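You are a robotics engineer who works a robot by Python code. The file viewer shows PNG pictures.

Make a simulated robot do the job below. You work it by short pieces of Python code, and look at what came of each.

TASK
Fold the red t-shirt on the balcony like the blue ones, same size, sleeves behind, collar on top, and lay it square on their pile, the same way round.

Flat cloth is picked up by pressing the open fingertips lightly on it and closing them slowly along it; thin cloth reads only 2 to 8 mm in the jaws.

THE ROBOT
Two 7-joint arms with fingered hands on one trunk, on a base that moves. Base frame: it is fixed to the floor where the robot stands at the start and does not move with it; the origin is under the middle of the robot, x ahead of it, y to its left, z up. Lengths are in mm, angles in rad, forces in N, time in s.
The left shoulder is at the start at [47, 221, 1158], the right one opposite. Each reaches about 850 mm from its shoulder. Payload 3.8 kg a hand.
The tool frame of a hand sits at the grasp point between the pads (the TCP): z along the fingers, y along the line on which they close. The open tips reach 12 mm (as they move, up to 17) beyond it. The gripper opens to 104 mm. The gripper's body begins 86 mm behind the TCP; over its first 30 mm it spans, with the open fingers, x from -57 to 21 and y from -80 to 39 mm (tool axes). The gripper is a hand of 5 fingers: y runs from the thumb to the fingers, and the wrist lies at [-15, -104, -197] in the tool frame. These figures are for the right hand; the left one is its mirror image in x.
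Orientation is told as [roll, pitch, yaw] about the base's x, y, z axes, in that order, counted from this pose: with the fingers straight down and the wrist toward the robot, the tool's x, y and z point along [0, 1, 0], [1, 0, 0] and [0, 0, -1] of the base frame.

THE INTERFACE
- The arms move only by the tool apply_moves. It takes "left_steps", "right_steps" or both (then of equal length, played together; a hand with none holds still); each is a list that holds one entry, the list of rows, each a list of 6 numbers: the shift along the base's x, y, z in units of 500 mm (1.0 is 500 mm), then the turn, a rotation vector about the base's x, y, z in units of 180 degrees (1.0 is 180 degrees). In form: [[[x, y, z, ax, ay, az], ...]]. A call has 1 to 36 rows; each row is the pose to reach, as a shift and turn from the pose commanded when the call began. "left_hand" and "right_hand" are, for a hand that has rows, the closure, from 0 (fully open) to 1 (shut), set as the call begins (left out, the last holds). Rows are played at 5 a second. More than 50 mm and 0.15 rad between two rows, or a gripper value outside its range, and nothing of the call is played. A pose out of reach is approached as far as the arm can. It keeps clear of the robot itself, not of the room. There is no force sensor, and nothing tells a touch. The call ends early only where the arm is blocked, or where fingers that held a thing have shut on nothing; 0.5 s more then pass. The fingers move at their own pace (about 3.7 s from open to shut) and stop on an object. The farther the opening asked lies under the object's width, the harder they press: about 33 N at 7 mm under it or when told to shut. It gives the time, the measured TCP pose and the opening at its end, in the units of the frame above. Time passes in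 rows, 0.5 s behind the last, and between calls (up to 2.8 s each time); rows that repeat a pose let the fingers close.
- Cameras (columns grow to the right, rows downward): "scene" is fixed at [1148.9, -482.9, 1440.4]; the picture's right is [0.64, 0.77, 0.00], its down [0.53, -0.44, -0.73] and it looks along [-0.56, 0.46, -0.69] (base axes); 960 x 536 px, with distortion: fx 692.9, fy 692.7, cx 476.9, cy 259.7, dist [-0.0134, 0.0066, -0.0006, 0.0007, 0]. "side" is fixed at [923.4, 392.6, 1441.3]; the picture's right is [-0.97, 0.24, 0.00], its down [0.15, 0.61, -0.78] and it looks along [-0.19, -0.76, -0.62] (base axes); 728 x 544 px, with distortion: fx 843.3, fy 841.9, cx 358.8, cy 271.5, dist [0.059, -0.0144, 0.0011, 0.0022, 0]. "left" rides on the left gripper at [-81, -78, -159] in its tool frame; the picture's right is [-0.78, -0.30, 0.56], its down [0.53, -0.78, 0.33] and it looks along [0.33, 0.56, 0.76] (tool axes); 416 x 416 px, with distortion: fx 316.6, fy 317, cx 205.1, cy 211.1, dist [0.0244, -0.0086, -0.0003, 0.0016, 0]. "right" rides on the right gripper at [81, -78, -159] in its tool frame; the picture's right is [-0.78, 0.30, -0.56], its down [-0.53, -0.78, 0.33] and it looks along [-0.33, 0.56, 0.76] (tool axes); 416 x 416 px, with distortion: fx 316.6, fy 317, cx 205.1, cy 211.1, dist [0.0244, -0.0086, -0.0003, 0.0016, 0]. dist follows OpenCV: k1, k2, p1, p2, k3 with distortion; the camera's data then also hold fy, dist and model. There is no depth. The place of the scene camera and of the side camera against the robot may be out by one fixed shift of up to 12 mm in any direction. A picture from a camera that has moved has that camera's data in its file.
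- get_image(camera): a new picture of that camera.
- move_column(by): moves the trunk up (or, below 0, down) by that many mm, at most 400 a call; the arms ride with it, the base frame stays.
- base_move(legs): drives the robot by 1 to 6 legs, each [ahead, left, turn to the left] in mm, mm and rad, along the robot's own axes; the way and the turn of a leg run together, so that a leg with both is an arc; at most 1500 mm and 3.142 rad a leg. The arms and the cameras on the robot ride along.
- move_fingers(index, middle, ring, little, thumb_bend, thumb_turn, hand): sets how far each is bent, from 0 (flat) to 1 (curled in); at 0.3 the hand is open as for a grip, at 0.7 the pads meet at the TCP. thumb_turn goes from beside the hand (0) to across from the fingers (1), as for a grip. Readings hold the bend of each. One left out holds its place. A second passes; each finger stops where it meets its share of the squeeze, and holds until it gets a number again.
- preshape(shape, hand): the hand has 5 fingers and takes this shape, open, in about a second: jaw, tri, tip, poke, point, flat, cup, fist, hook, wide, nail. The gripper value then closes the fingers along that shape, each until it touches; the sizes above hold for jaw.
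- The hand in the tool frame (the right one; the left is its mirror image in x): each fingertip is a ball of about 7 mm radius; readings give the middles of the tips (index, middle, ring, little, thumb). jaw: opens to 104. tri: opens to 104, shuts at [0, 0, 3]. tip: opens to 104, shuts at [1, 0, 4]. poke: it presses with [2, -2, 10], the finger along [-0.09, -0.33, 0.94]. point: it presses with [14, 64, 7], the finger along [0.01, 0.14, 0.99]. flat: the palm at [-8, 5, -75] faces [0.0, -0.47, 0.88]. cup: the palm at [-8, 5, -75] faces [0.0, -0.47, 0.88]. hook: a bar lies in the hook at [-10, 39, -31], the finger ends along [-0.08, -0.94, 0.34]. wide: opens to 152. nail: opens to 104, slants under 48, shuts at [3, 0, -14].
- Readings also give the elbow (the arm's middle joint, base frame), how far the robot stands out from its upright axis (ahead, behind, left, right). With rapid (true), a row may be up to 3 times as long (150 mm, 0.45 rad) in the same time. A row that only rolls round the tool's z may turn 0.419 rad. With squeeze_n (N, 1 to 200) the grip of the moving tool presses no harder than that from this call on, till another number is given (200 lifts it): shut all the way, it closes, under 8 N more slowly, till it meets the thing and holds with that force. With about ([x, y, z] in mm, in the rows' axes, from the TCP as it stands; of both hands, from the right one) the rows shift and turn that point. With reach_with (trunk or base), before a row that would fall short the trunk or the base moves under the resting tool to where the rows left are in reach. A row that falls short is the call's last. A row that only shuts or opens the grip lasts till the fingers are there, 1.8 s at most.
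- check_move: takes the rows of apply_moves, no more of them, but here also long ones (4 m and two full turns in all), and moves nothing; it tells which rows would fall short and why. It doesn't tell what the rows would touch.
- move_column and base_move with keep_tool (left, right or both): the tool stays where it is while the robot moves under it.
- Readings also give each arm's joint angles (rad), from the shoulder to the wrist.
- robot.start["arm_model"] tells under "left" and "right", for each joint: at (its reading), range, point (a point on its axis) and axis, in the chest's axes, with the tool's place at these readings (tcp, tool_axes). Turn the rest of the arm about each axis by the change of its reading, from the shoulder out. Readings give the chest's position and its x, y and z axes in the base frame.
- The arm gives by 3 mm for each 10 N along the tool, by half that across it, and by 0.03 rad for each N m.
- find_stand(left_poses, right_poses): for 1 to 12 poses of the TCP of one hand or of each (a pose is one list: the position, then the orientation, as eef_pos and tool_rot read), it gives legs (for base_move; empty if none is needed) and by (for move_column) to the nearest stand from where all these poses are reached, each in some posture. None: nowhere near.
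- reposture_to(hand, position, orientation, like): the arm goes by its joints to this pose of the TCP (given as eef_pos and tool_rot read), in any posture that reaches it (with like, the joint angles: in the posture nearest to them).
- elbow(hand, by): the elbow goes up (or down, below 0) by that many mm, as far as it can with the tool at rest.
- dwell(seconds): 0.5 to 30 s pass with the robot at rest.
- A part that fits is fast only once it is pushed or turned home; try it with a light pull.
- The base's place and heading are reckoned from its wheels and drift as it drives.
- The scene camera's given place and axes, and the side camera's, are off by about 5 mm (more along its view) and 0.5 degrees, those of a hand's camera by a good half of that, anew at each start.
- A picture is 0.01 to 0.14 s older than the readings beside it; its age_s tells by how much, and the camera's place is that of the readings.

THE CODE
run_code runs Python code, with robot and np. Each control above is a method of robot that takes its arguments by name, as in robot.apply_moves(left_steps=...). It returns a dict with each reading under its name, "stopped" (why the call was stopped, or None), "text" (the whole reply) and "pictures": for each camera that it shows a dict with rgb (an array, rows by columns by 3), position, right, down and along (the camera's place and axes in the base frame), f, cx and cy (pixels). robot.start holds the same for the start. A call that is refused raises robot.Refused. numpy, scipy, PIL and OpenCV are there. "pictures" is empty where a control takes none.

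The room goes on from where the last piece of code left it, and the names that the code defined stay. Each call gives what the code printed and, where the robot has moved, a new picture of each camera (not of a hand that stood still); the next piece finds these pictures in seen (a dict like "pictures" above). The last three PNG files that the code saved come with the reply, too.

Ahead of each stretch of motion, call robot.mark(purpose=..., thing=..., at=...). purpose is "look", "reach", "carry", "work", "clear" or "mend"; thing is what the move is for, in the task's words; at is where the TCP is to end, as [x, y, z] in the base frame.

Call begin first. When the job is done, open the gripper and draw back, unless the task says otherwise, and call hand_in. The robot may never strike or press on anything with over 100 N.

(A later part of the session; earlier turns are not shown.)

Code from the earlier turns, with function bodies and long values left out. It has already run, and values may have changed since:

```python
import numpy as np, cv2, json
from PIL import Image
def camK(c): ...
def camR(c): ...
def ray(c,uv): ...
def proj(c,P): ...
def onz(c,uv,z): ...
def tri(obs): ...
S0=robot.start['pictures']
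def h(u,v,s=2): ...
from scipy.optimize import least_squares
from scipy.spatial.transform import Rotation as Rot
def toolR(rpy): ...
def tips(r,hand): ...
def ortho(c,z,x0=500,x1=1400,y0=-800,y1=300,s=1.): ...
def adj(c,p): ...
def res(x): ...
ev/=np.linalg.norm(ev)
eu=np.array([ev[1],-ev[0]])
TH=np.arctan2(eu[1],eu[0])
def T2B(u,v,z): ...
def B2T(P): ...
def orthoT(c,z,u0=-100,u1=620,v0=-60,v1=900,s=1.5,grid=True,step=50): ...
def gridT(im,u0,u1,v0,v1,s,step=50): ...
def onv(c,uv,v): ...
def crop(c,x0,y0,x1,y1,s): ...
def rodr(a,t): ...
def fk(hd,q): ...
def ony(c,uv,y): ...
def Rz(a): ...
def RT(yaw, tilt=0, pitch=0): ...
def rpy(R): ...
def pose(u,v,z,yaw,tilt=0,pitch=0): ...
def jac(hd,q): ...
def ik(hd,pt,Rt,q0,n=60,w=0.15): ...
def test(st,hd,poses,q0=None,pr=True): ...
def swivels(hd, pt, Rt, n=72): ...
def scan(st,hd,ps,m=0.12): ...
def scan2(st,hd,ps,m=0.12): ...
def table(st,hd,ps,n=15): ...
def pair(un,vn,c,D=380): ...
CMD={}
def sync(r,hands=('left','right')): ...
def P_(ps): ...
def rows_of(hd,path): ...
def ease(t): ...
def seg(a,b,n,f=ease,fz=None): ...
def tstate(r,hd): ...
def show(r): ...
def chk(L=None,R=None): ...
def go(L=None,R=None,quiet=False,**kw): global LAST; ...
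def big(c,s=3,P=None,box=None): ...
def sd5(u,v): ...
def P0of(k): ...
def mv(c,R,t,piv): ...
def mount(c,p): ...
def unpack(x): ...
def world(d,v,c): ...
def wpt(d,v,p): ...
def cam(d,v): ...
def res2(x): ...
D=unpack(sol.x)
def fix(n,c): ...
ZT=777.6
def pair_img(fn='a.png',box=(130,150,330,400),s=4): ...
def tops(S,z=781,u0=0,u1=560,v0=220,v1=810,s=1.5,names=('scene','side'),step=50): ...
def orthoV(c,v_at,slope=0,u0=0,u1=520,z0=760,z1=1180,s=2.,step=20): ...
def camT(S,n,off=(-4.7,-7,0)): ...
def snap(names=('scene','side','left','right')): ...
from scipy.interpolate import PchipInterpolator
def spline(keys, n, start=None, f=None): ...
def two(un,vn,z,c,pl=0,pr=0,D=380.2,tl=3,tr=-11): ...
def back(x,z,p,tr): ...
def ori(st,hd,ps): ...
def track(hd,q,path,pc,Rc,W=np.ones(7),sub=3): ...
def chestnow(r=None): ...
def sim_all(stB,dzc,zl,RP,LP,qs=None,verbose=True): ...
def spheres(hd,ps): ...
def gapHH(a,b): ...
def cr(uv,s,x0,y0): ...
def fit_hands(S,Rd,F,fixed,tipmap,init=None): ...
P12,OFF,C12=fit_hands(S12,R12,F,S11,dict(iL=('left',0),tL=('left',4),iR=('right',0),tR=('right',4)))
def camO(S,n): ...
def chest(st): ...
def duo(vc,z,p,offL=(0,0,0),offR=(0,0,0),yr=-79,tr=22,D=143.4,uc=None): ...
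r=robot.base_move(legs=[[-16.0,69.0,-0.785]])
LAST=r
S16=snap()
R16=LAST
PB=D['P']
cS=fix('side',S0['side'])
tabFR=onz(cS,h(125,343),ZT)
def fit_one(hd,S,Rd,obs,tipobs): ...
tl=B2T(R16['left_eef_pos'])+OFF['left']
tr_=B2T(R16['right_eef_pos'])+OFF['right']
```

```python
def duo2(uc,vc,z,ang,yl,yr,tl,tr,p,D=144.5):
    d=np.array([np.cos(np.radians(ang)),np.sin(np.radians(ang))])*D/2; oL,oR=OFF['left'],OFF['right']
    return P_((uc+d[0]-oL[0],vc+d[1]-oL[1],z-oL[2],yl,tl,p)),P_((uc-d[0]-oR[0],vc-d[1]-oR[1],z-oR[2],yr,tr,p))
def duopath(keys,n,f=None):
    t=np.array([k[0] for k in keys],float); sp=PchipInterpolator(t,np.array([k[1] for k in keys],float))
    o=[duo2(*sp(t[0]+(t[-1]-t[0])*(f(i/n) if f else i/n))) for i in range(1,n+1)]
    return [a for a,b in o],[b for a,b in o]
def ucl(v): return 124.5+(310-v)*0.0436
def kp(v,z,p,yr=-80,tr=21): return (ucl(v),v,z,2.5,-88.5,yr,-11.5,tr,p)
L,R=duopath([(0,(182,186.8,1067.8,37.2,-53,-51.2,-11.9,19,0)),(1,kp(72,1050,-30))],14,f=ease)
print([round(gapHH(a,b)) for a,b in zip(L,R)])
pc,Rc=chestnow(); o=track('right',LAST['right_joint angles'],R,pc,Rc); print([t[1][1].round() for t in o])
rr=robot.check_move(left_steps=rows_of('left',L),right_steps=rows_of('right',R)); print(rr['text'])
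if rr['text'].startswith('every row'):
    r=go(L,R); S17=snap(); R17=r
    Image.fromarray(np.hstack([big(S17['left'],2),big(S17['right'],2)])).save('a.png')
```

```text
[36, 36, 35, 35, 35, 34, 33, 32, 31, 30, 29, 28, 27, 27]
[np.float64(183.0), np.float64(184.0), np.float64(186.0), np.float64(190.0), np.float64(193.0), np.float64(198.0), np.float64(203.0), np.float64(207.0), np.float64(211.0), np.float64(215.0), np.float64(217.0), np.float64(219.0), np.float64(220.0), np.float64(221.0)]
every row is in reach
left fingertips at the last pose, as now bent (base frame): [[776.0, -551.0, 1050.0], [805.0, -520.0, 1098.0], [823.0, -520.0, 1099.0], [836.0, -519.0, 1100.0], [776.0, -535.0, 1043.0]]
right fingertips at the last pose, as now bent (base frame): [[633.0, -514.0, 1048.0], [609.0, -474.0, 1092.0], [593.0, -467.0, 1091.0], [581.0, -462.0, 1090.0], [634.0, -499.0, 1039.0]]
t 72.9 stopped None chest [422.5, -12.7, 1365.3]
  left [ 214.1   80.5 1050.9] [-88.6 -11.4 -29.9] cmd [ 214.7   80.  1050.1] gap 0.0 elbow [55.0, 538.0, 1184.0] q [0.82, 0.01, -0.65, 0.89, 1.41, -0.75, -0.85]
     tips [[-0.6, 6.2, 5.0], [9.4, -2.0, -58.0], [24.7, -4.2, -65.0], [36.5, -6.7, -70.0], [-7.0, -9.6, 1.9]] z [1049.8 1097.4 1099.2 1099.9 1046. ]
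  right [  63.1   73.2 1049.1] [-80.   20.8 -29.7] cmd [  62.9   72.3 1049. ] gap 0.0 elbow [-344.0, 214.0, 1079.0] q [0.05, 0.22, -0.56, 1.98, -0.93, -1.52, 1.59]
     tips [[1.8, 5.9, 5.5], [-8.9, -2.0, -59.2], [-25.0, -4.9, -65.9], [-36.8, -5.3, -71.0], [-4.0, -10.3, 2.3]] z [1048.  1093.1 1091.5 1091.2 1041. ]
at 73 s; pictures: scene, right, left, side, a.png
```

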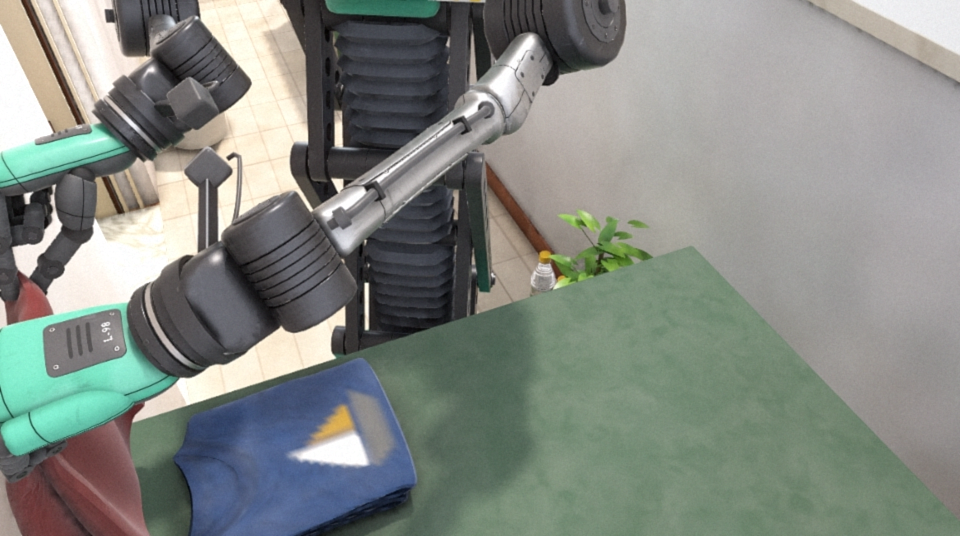

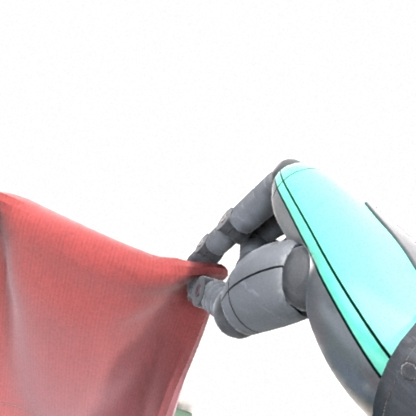

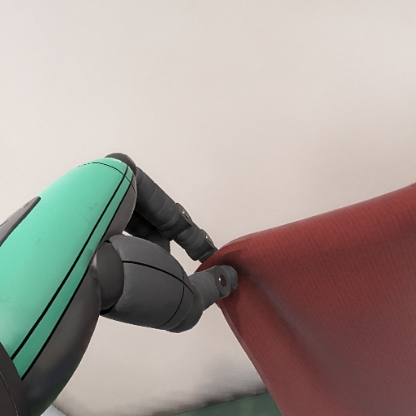

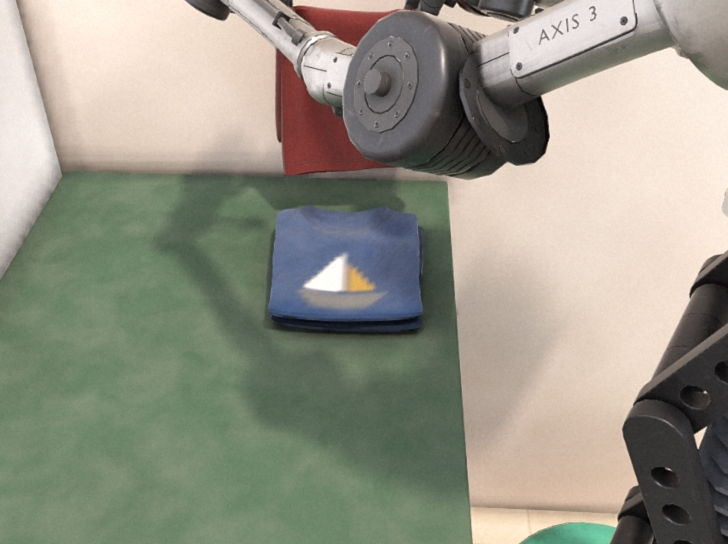

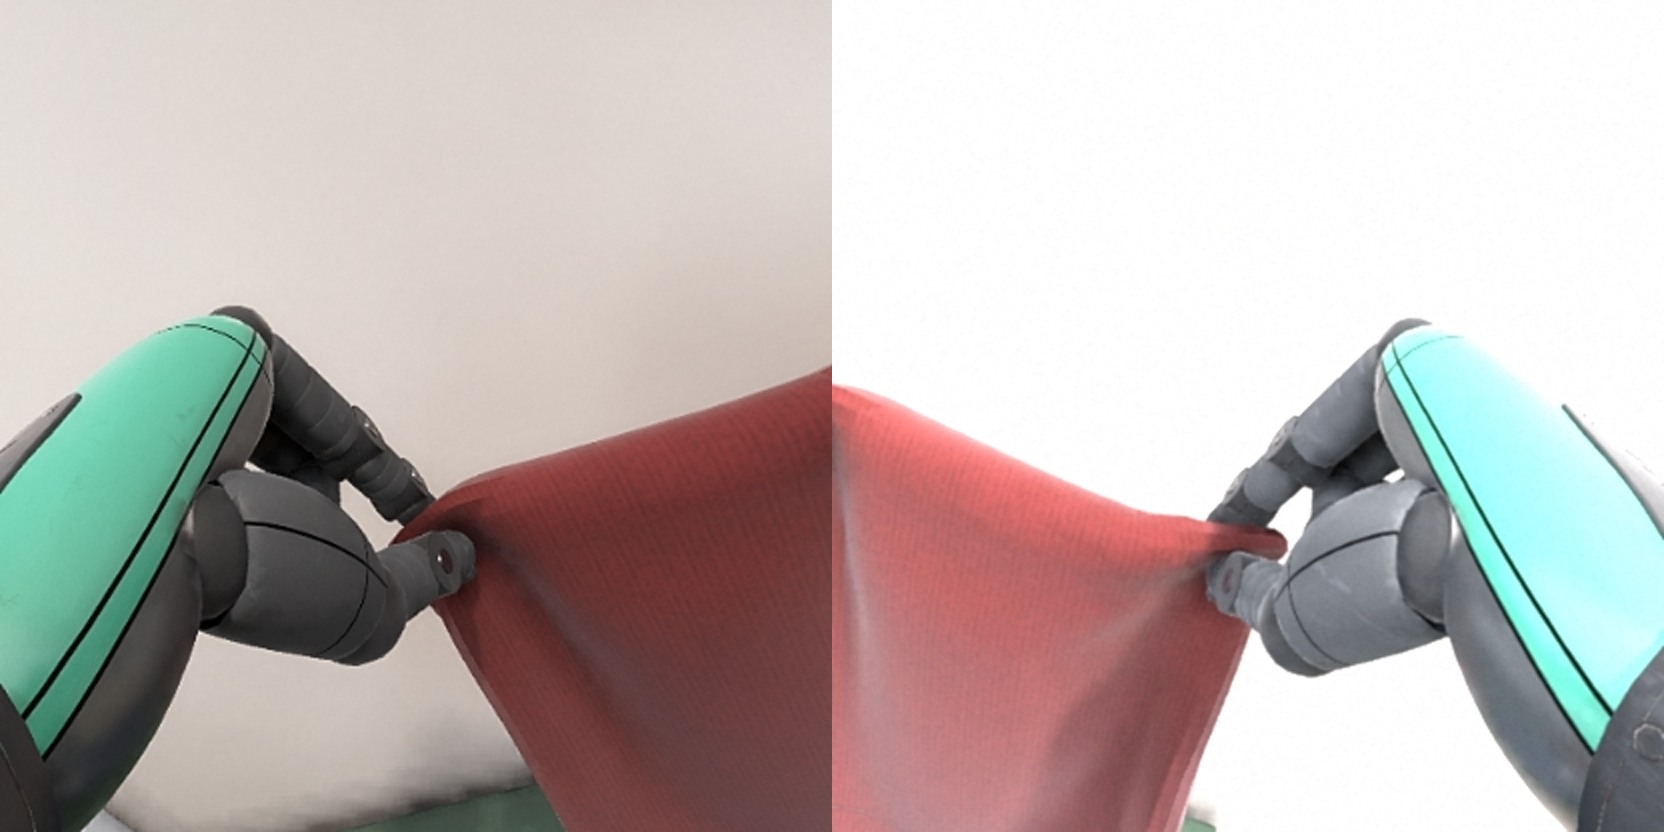

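```python
L,R=duopath([(0,kp(72,1050,-30)),(.8,kp(80,1014,-30)),(1.9,kp(142,998,-30)),(3.4,kp(225,922,-27,-81)),(5,kp(305,842,-24,-82))],19)
pc,Rc=chestnow()
for hd,P in(('left',L),('right',R)):
    o=track(hd,LAST[hd+'_joint angles'],P,pc,Rc); print(hd,min(t[1][1] for t in o).round(),min(t[2].min() for t in o).round(2),o[-1][1].round())
rr=robot.check_move(left_steps=rows_of('left',L),right_steps=rows_of('right',R)); print(rr['text'])
if rr['text'].startswith('every row'):
    robot.mark(purpose='carry',thing='folded red t-shirt onto the blue pile',at=[float(a) for a in L[-1][0]])
    r=go(L,R); S18=snap(); R18=r
    Image.fromarray(np.hstack([big(S18['left'],2),big(S18['right'],2)])).save('a.png')
    Image.fromarray(np.hstack([orthoT(camO(S18,n),828,0,280,60,360,2.,step=20) for n in('scene','side','right')])).save('b.png')
```

```text
left 533.0 0.39 [   6.  674. 1110.]
right 215.0 0.23 [-310.  334. 1081.]
every row is in reach
left fingertips at the last pose, as now bent (base frame): [[833.0, -327.0, 841.0], [862.0, -299.0, 893.0], [879.0, -300.0, 894.0], [892.0, -299.0, 895.0], [833.0, -309.0, 838.0]]
right fingertips at the last pose, as now bent (base frame): [[690.0, -290.0, 839.0], [666.0, -253.0, 887.0], [650.0, -245.0, 886.0], [638.0, -241.0, 886.0], [689.0, -274.0, 834.0]]
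t 77.6 stopped None chest [422.1, -12.6, 1365.4]
  left [203.6 313.3 844. ] [-88.4 -11.7 -24.1] cmd [204.6 313.  842.1] gap 0.0 elbow [4.0, 675.0, 1109.0] q [0.34, 0.33, -0.45, 1.02, 1.66, -0.88, -1.38]
     tips [[-0.6, 6.2, 5.0], [9.4, -2.0, -58.0], [24.7, -4.2, -65.0], [36.5, -6.7, -70.0], [-7.0, -9.6, 1.9]] z [842.1 893.1 895.4 896.5 839.9]
  right [ 52.  305.5 841.5] [-81.8  21.1 -24. ] cmd [ 52.7 305.3 841. ] gap 0.0 elbow [-287.0, 291.0, 1080.0] q [0.13, -0.07, -1.16, 1.19, -0.94, -1.7, 2.36]
     tips [[1.8, 5.9, 5.5], [-8.9, -2.0, -59.2], [-25.0, -4.9, -65.9], [-36.8, -5.3, -71.0], [-5.5, -10.4, 1.9]] z [839.7 888.  886.8 886.7 834. ]
at 78 s; pictures: scene, right, left, side, a.png, b.png
```

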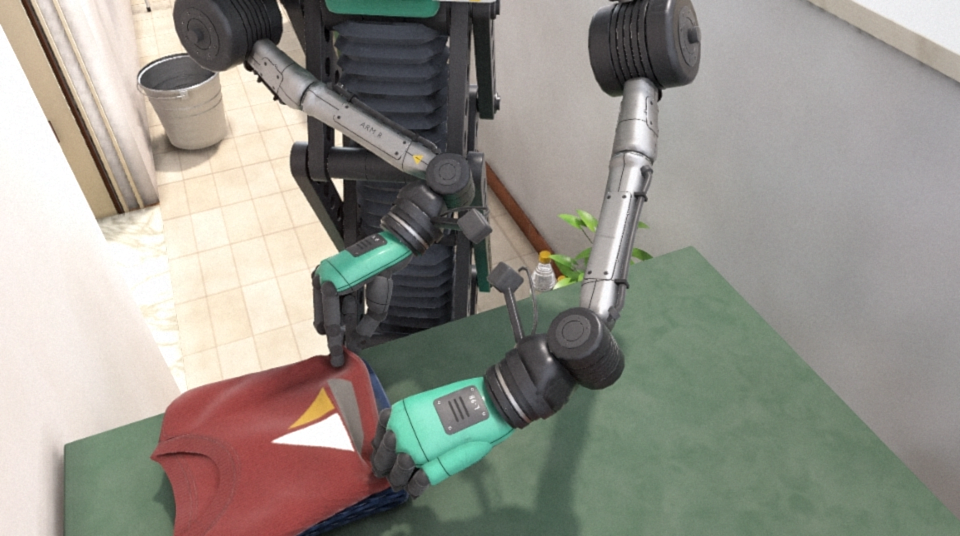

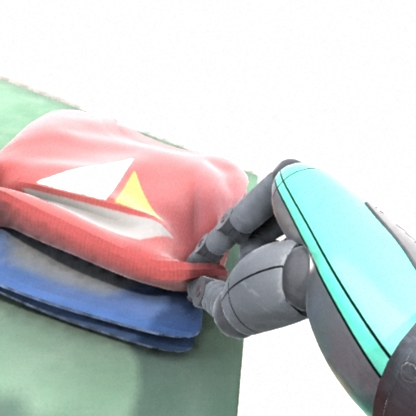

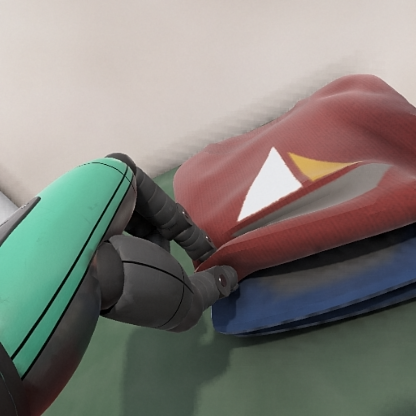

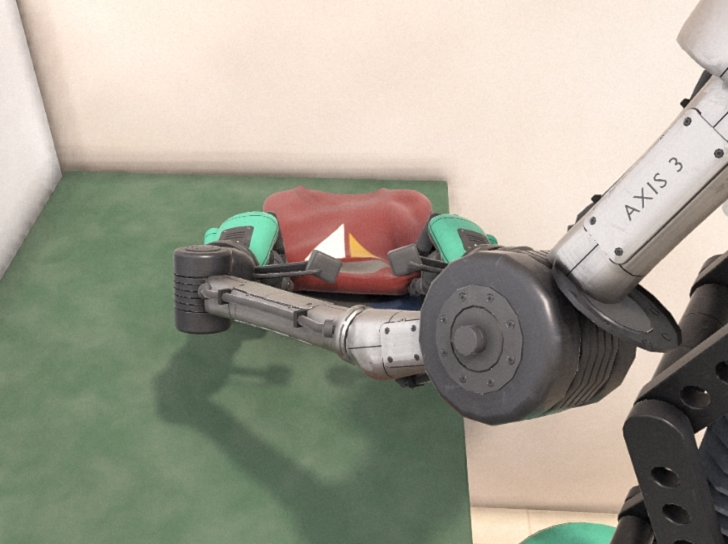

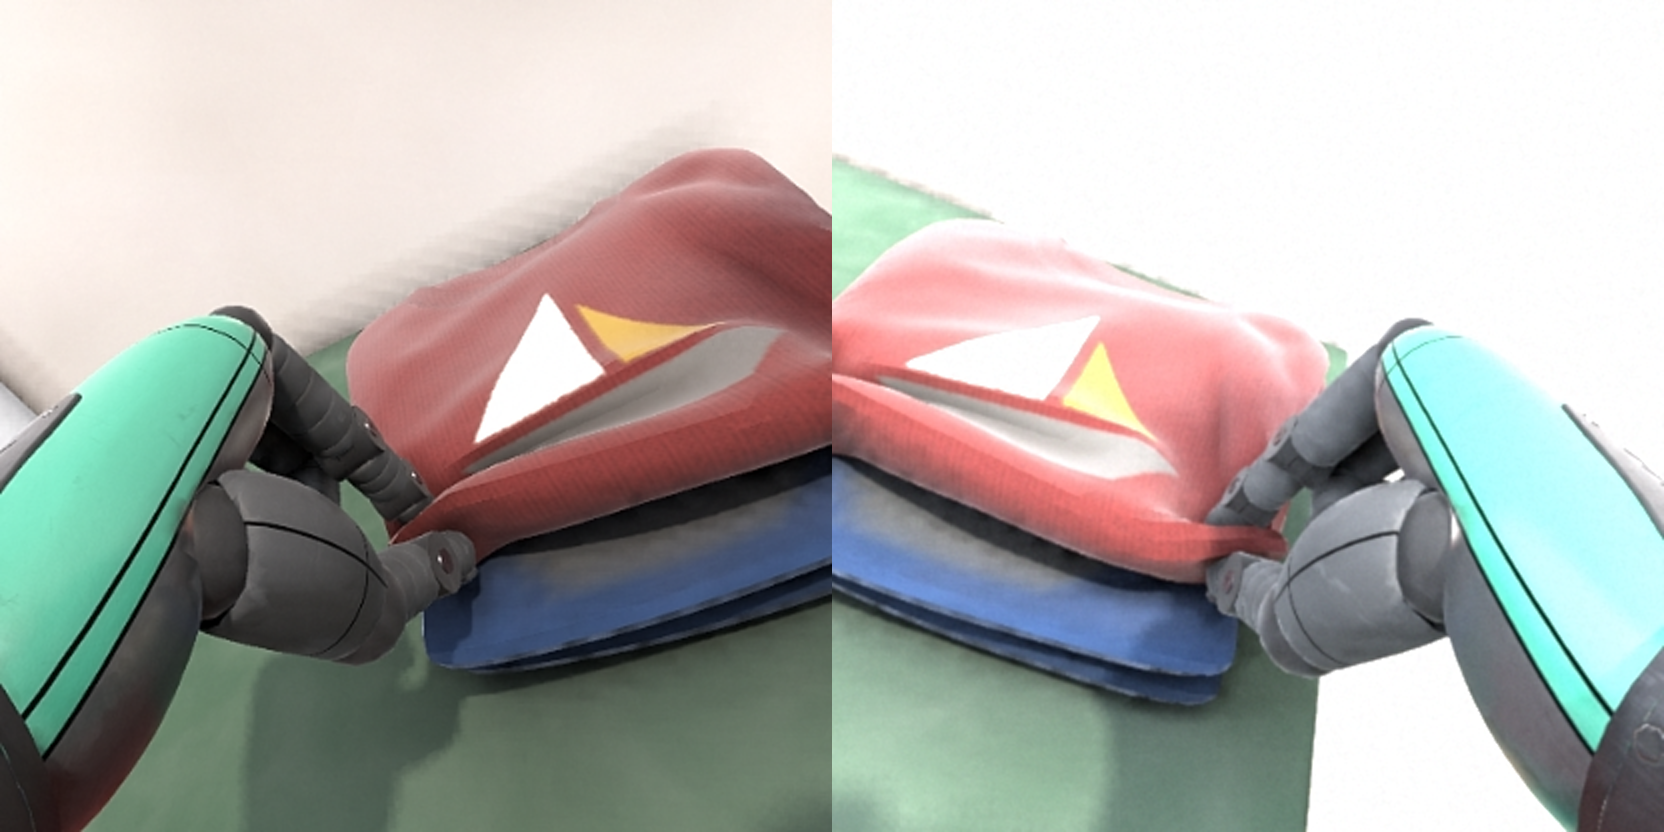

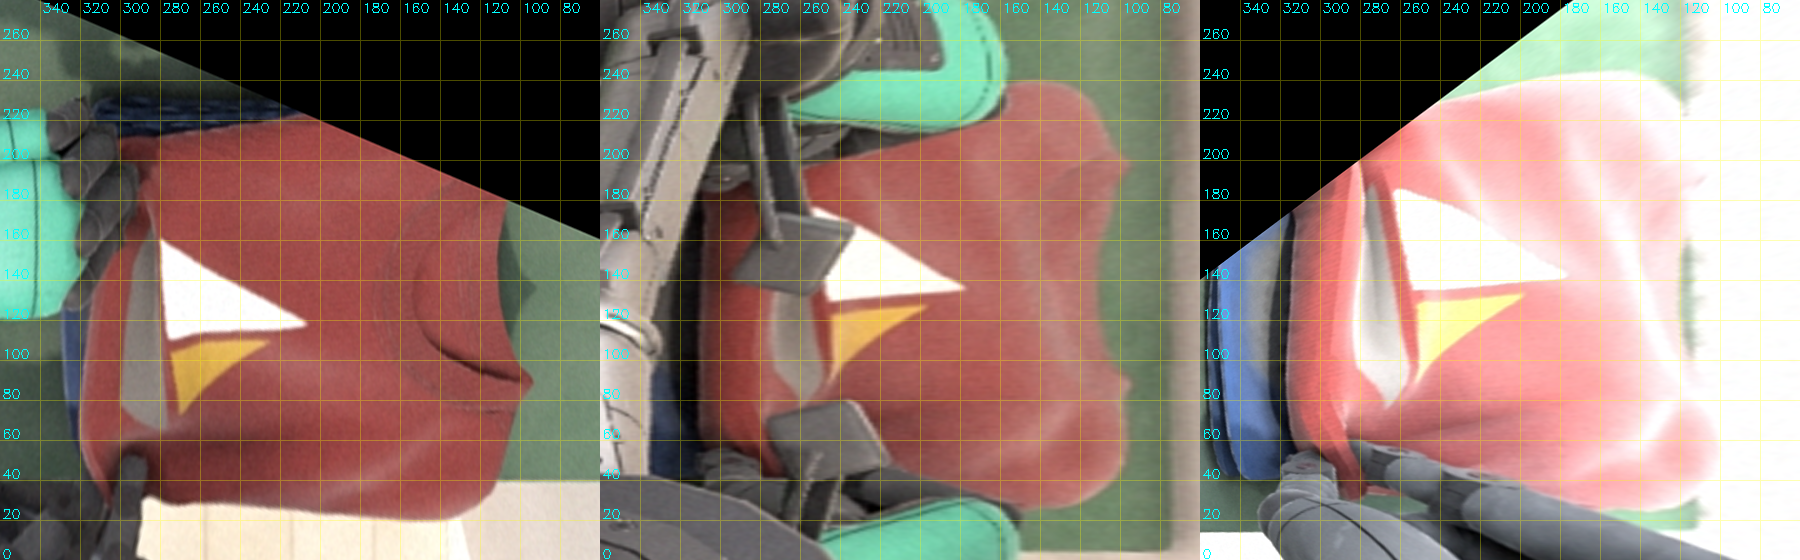

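```python
Image.fromarray(big(S18['scene'],5,box=(130,330,430,536))).save('a.png')
Image.fromarray(np.vstack([big(S18['side'],7,box=(240,170,460,300)),big(S16['side'],7,box=(240,195,460,265))*0+big(S17['side'],7,box=(240,195,460,265))])).save('b.png')
Image.fromarray(np.hstack([big(S18['left'],3,box=(150,50,416,350)),big(S18['right'],3,box=(0,70,266,370))])).save('c.png')
```

```text
at 78 s; pictures: a.png, b.png, c.png
```

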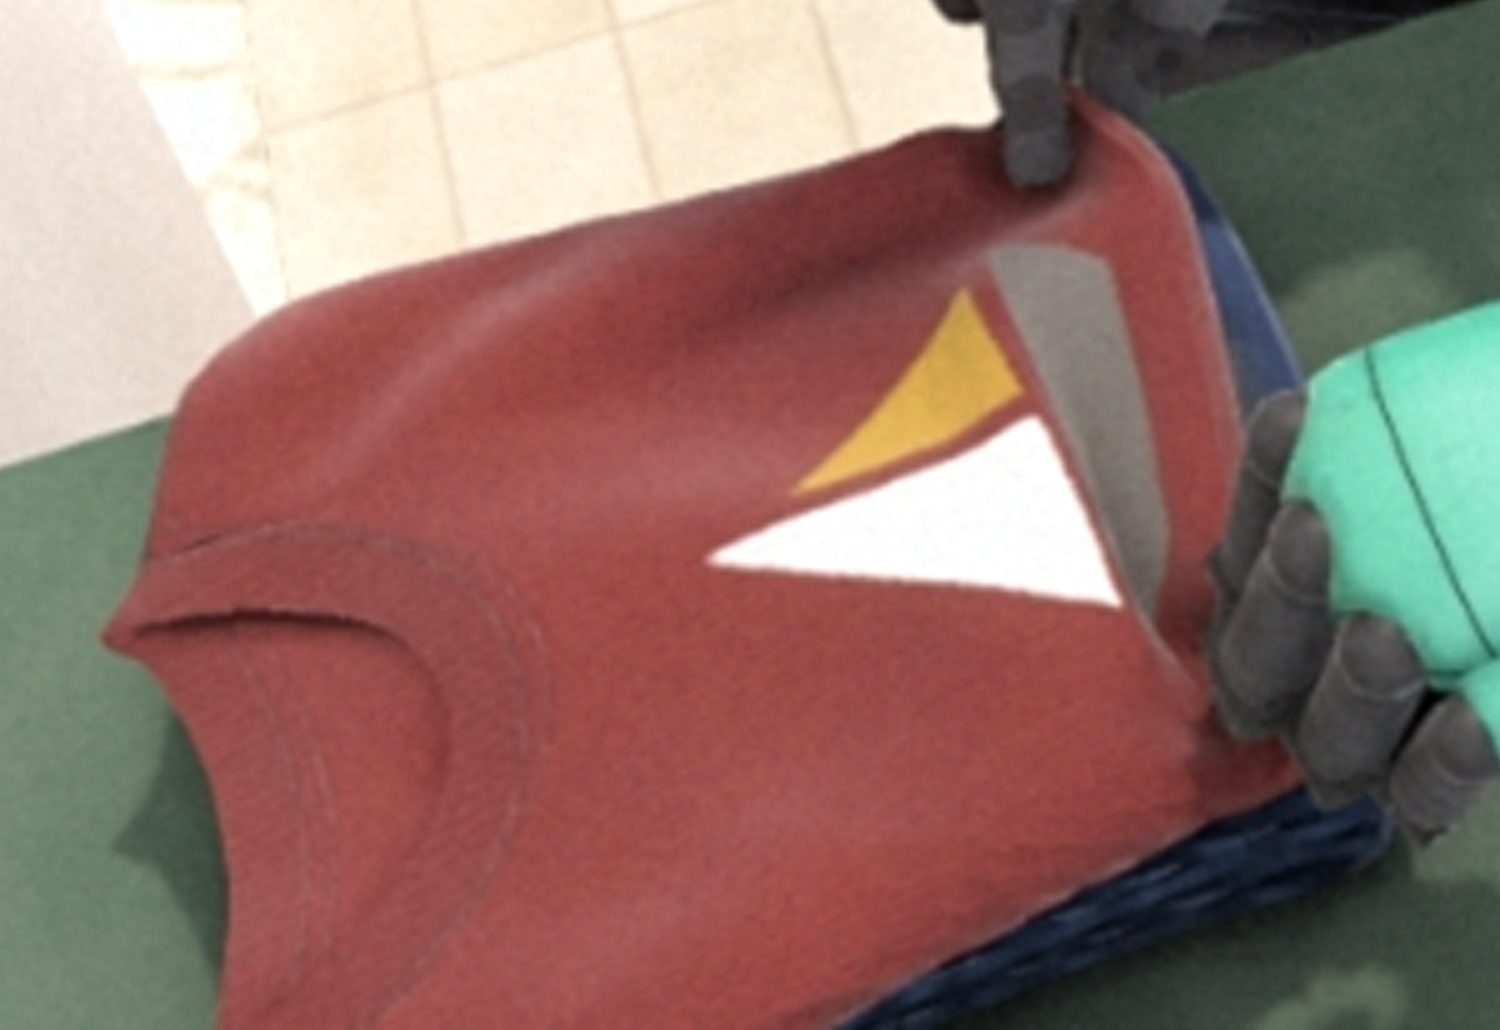

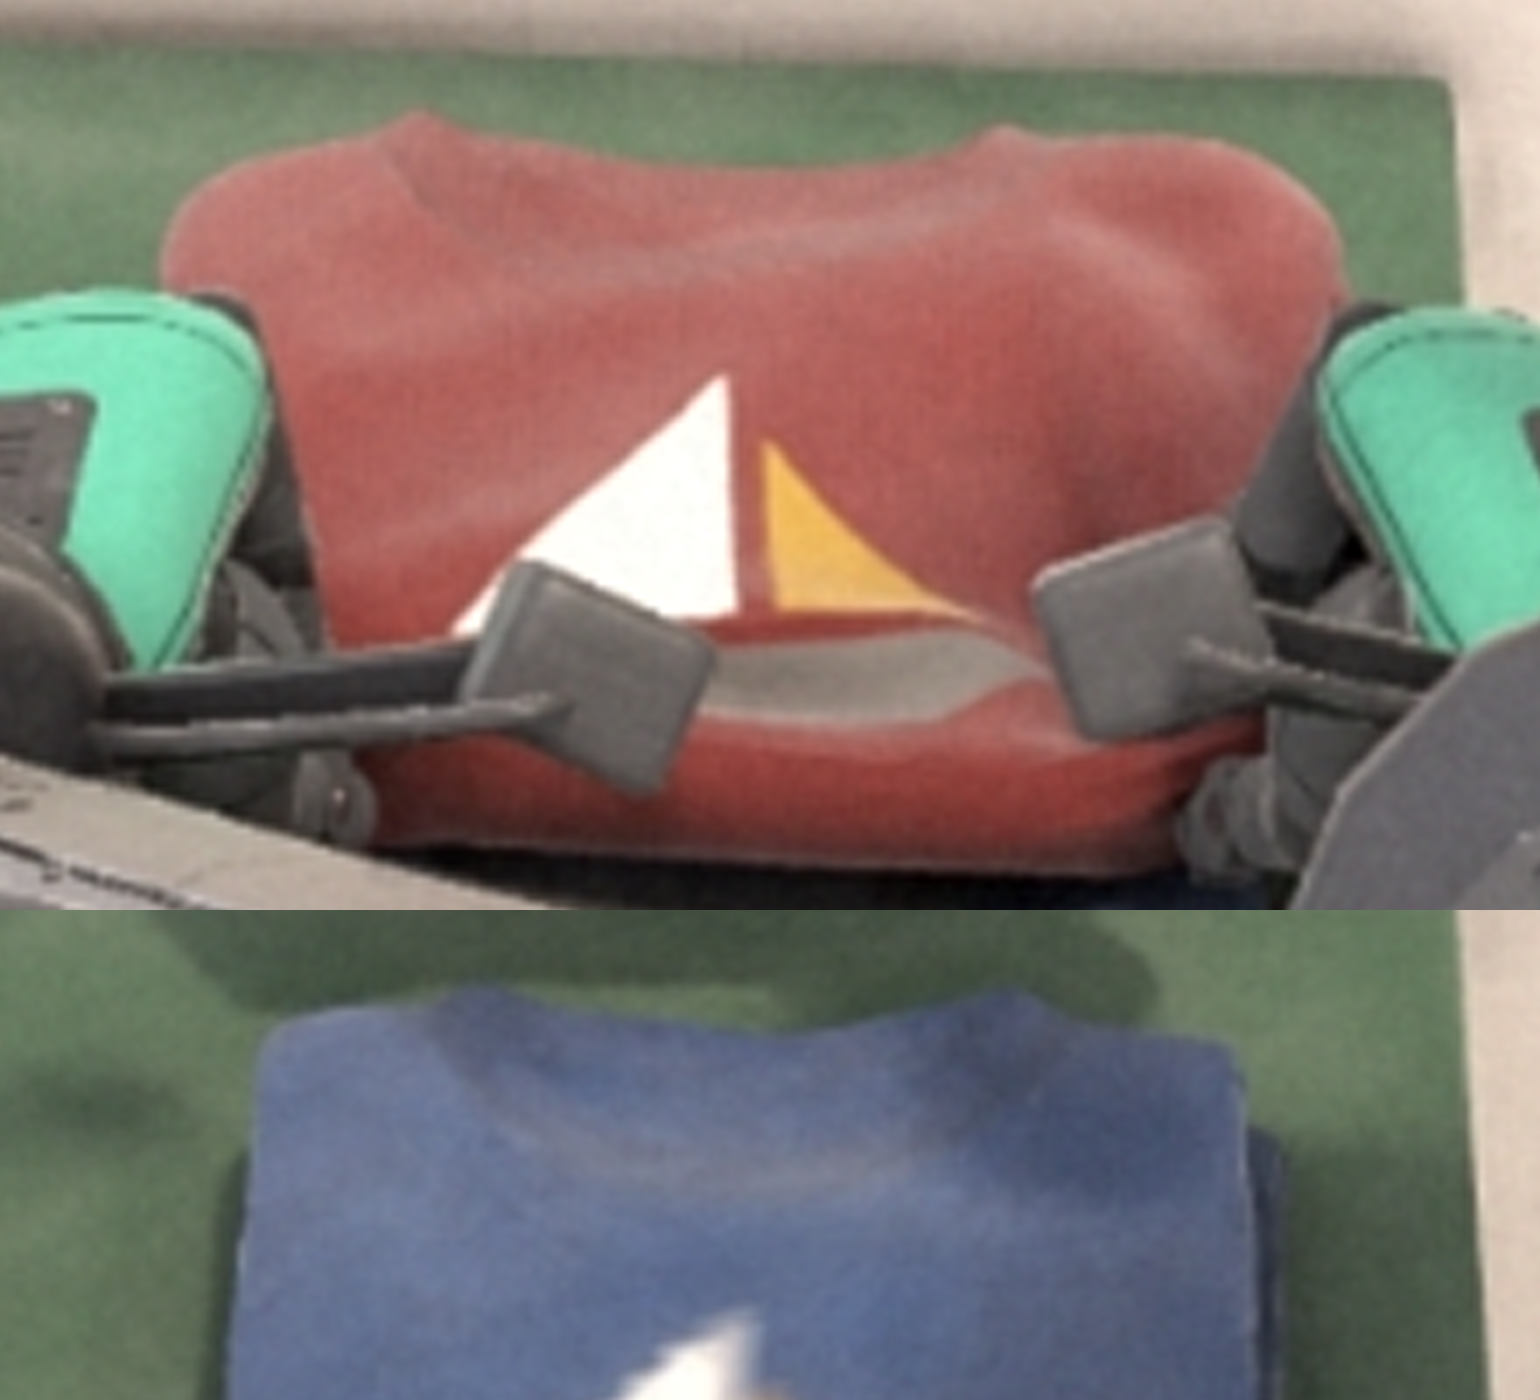

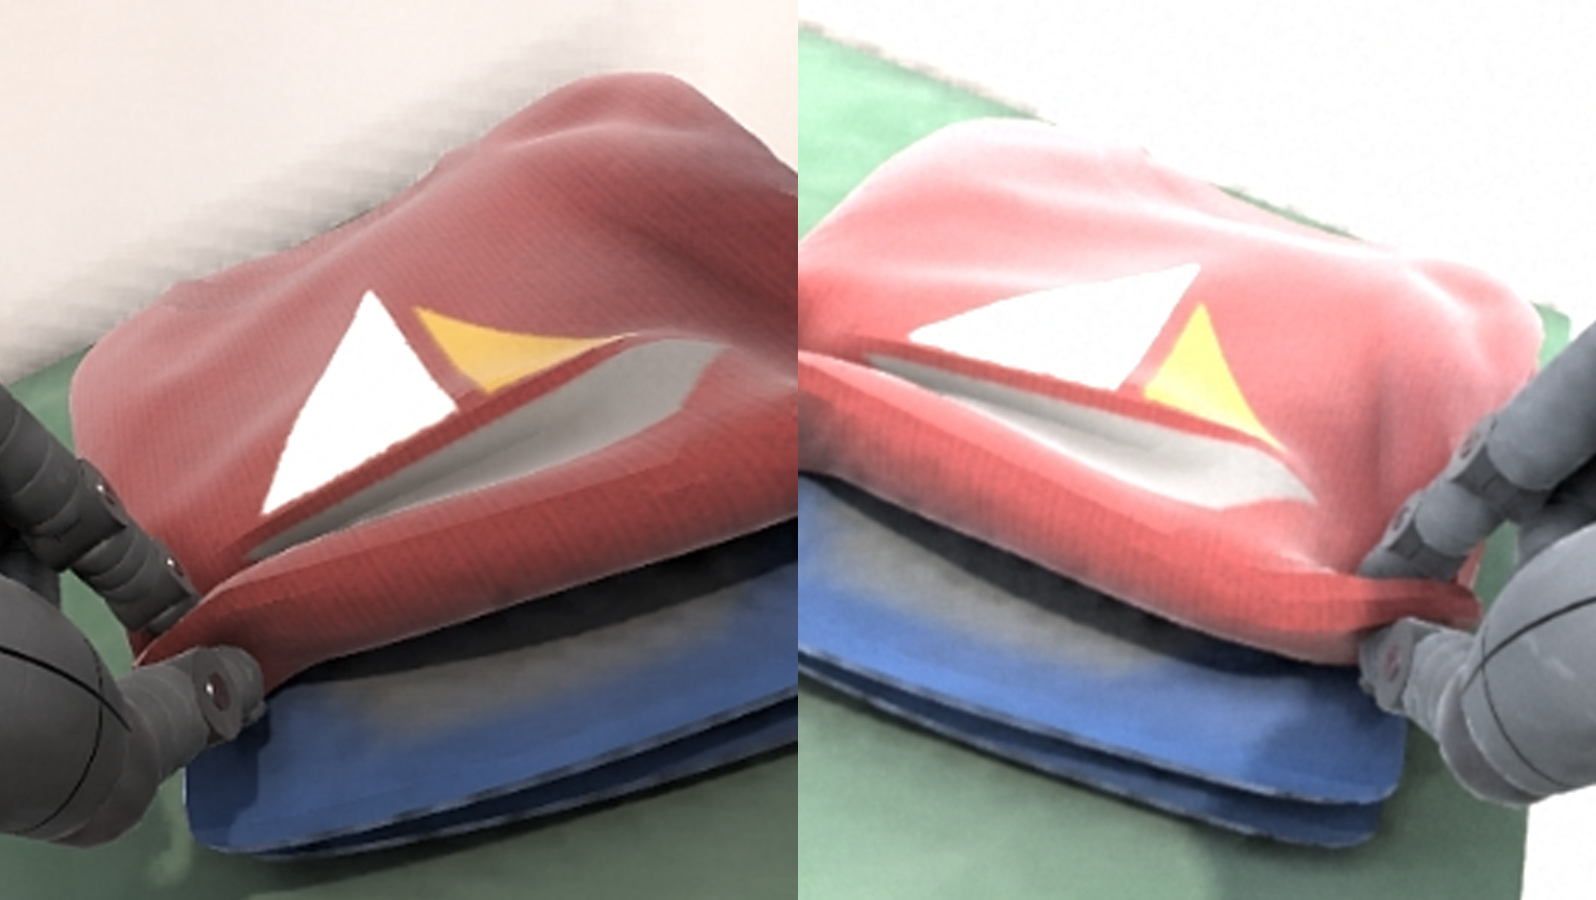

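```python
F={'scene':{k:cr(v,5,130,330) for k,v in dict(sailTip=(705,560),sailW=(1124,607),sailWin=(1037,414),yTip=(788,495),yOut=(965,286),yIn=(1024,391),colR=(101,639),hullRb=(1109,260)).items()},
'side':{k:cr(v,7,240,170) for k,v in dict(sailTip=(726,372),sailWin=(738,612),yTip=(765,437),yIn=(777,609),colR=(1003,126),colL=(423,110),hullRb=(945,720)).items()},
'left':{k:cr(v,3,150,50) for k,v in dict(sailTip=(370,287),sailW=(260,517),sailWin=(459,408),yTip=(413,305),yIn=(490,393)).items()},
'right':{k:cr((v[0]-798,v[1]),3,0,70) for k,v in dict(sailTip=(1200,262),sailW=(907,333),sailWin=(1116,390),yTip=(1201,301),yIn=(1145,396),yOut=(1286,452),colL=(1143,148),hullRb=(1228,507)).items()}}
P18,OFF2,C18=fit_hands(S18,R18,F,S18,{})
for k in P18: print(k,P18[k])
# visual hull cross-sections from the red silhouettes
def redmask(c):
    im=c['rgb'].astype(float); hsv=cv2.cvtColor(c['rgb'],cv2.COLOR_RGB2HSV)
    return im,hsv
def tangent(c,uv,vv):
    o,d=ray(c,uv); t=(vv-B2T(o)[1])/(d[:2]@ev); return B2T(o+t*d)
for nm_,n,uv in [('far','side',cr((160,275),7,240,170)),('near','side',cr((1345,280),7,240,170)),('far250','side',cr((330,640),7,240,170))]:
    print(nm_,[onz(C18[n],uv,z).round() is None or B2T(onz(C18[n],uv,z)).round().tolist() for z in(820,835,850)])
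for uv in [(230,340),(400,265),(650,210),(900,140),(900,985),(1150,845)]:
    print(uv,[B2T(onz(C18['scene'],cr(uv,5,130,330),z)).round().tolist() for z in(820,835,850)])
```

```text
cost 5.838915923776221 68
left true-told [-8.1 -7.9 -1.2] [-0.1 -0.1 -0.1]
right true-told [ 1.4 -5.7  3.5] [-0.  -0.1 -0.4]
colL [198.4  86.3 822.2]
colR [ 88.4  93.3 826.8]
hullRb [ 93.1 297.8 848.7]
sailTip [133.5 207.8 850.3]
sailW [174.2 279.4 847.9]
sailWin [127.5 275.4 850.9]
yIn [120.9 274.5 851. ]
yOut [ 87.5 269.9 846.3]
yTip [125.8 225.8 849.9]
far [[241.0, 140.0, 820.0], [237.0, 162.0, 835.0], [233.0, 183.0, 850.0]]
near [[25.0, 131.0, 820.0], [26.0, 153.0, 835.0], [28.0, 175.0, 850.0]]
far250 [[198.0, 246.0, 820.0], [195.0, 265.0, 835.0], [192.0, 284.0, 850.0]]
(230, 340) [[18.0, 123.0, 820.0], [31.0, 126.0, 835.0], [44.0, 129.0, 850.0]]
(400, 265) [[13.0, 159.0, 820.0], [26.0, 161.0, 835.0], [39.0, 163.0, 850.0]]
(650, 210) [[19.0, 212.0, 820.0], [32.0, 213.0, 835.0], [45.0, 214.0, 850.0]]
(900, 140) [[21.0, 267.0, 820.0], [34.0, 267.0, 835.0], [47.0, 266.0, 850.0]]
(900, 985) [[216.0, 221.0, 820.0], [224.0, 222.0, 835.0], [232.0, 223.0, 850.0]]
(1150, 845) [[207.0, 271.0, 820.0], [216.0, 271.0, 835.0], [224.0, 270.0, 850.0]]
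at 78 s; pictures: none, as the robot has not moved
```

```python
OFF['left']=np.array([-8.1,-7.4,-1.0]); OFF['right']=np.array([1.0,-5.4,3.0])
def cur_key():
    a=B2T(CMD['left'][0])+OFF['left']; b=B2T(CMD['right'][0])+OFF['right']; m=(a+b)/2; d=a-b
    return m,np.degrees(np.arctan2(d[1],d[0])),np.linalg.norm(d[:2])
m,ang,Dn=cur_key(); print(m,ang,Dn)
k0=(m[0],m[1],m[2],ang,-88.5,-82,-11.5,21,-24,Dn)
k1=(124,m[1]+16,838,2.5,-88.5,-83,-11.5,21,-27,Dn+1)
L,R=duopath([(0,k0),(1,k1)],5,f=ease)
k2=(124,m[1]+18,839,2.5,-88.5,-83,-11.5,21,-27,Dn+1); k3=(124,m[1]+23,846,2.5,-88.5,-83,-11.5,21,-25,Dn+1); k4=(124,m[1]+32,905,2.5,-88.5,-80,-11.5,21,-10,Dn+20)
L2,R2_=duopath([(0,k1),(1,k2),(1.6,k3),(3,k4)],14)
pc,Rc=chestnow(); o=track('right',LAST['right_joint angles'],R+R2_,pc,Rc); print([round(float(t[2].min()),2) for t in o])
rr=robot.check_move(left_steps=rows_of('left',L+L2),right_steps=rows_of('right',R+R2_)); print(rr['text'])
if rr['text'].startswith('every row'):
    r=go(L,R); S19=snap(); R19=r
    Image.fromarray(np.hstack([big(S19['left'],2),big(S19['right'],2)])).save('a.png')
    Image.fromarray(np.hstack([orthoT(camO(S19,n),838,0,280,60,360,2.,step=20) for n in('scene','side','right')])).save('b.png')
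```

```text
[125.1 302.7 842.5] 2.292406843640328 142.89402501955908
[0.31, 0.29, 0.26, 0.24, 0.23, 0.23, 0.23, 0.23, 0.23, 0.23, 0.23, 0.24, 0.26, 0.27, 0.28, 0.28, 0.29, 0.29, 0.3]
every row is in reach
left fingertips at the last pose, as now bent (base frame): [[851.0, -297.0, 903.0], [877.0, -284.0, 961.0], [894.0, -285.0, 964.0], [907.0, -286.0, 966.0], [851.0, -279.0, 904.0]]
right fingertips at the last pose, as now bent (base frame): [[690.0, -256.0, 899.0], [660.0, -234.0, 952.0], [643.0, -228.0, 953.0], [631.0, -225.0, 953.0], [685.0, -239.0, 896.0]]
t 79.4 stopped None chest [421.9, -12.6, 1365.3]
  left [203.6 329.1 840.5] [-88.4 -11.5 -27. ] cmd [204.  329.3 839. ] gap 0.0 elbow [-4.0, 683.0, 1106.0] q [0.3, 0.33, -0.4, 1.01, 1.73, -0.91, -1.48]
     tips [[-0.6, 6.2, 5.0], [9.4, -2.0, -58.0], [24.7, -4.2, -65.0], [36.5, -6.7, -70.0], [-5.7, -8.5, 2.1]] z [839.  888.4 890.4 891.3 836. ]
  right [ 50.5 321.4 836.8] [-83.   21.1 -27. ] cmd [ 51.1 321.  835. ] gap 0.0 elbow [-257.0, 300.0, 1089.0] q [0.23, -0.14, -1.3, 1.02, -0.82, -1.8, 2.48]
     tips [[1.8, 5.9, 5.5], [-8.9, -2.0, -59.2], [-25.0, -4.9, -65.9], [-36.8, -5.3, -71.0], [-5.5, -10.4, 1.9]] z [835.4 882.  880.5 880.3 828.8]
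at 80 s; pictures: scene, right, left, side, a.png, b.png
```

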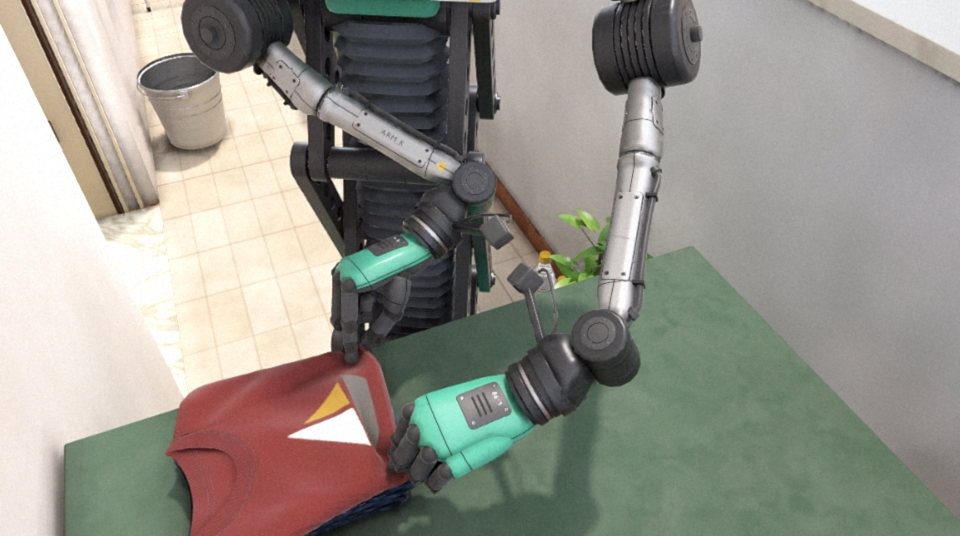

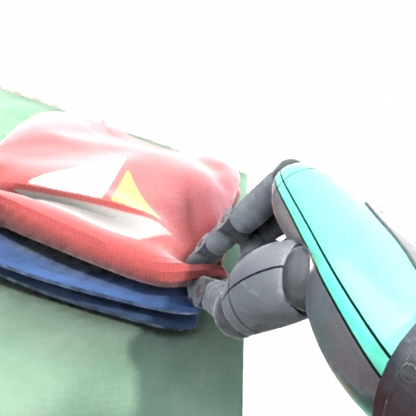

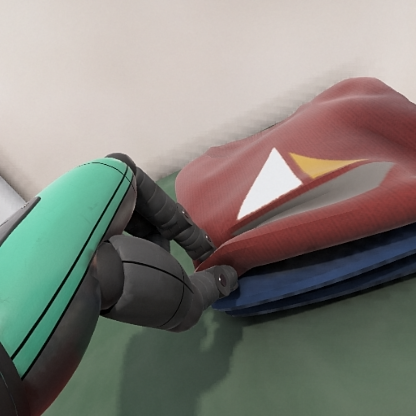

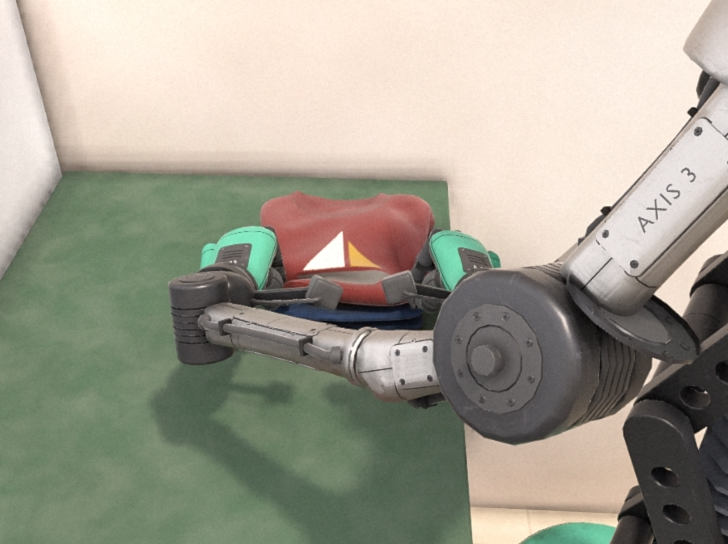

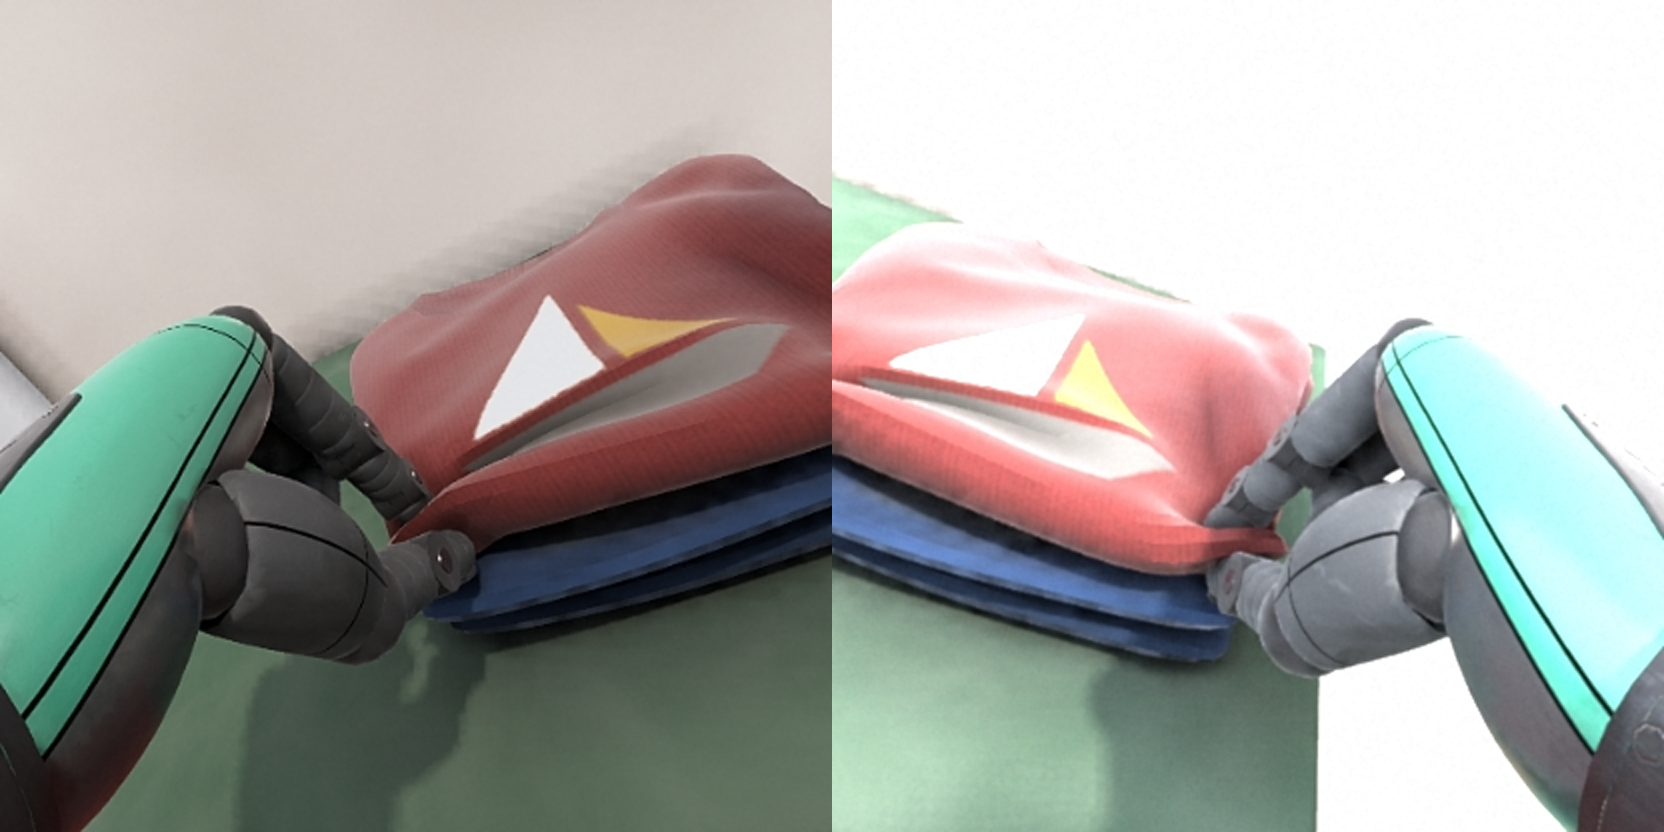

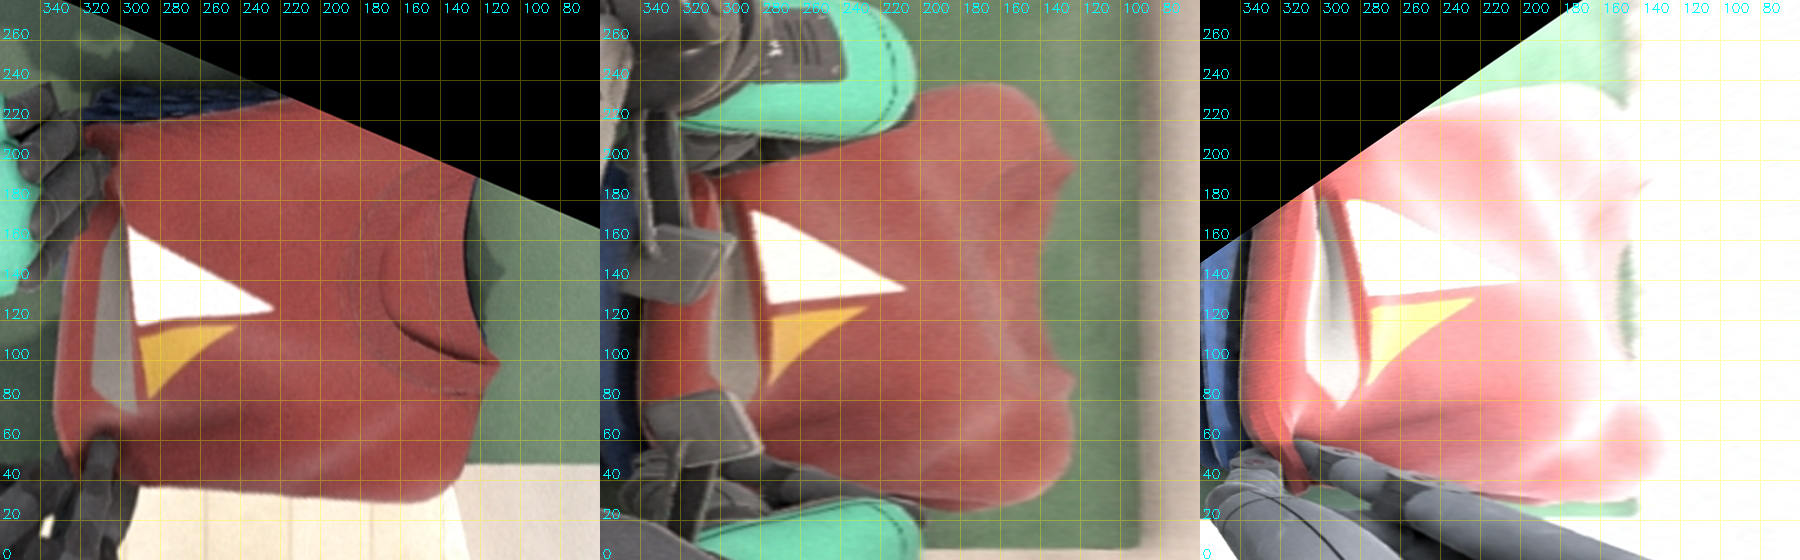

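```python
import inspect
print(CMD)
print(len(L2),len(R2_))
S=snap()
print(S.keys())
```

```text
{'left': (array([ 840.9, -303.6,  839. ]), array([[ 0.9, -0.1, -0.3],
       [-0.3, -0.9, -0.4],
       [-0.2,  0.4, -0.9]])), 'right': (array([ 692.2, -267.4,  835. ]), array([[ 0.9, -0.3,  0.2],
       [-0.2, -0.9, -0.5],
       [ 0.4,  0.4, -0.8]]))}
14 14
dict_keys(['scene', 'side', 'left', 'right'])
at 80 s; pictures: none, as the robot has not moved
```

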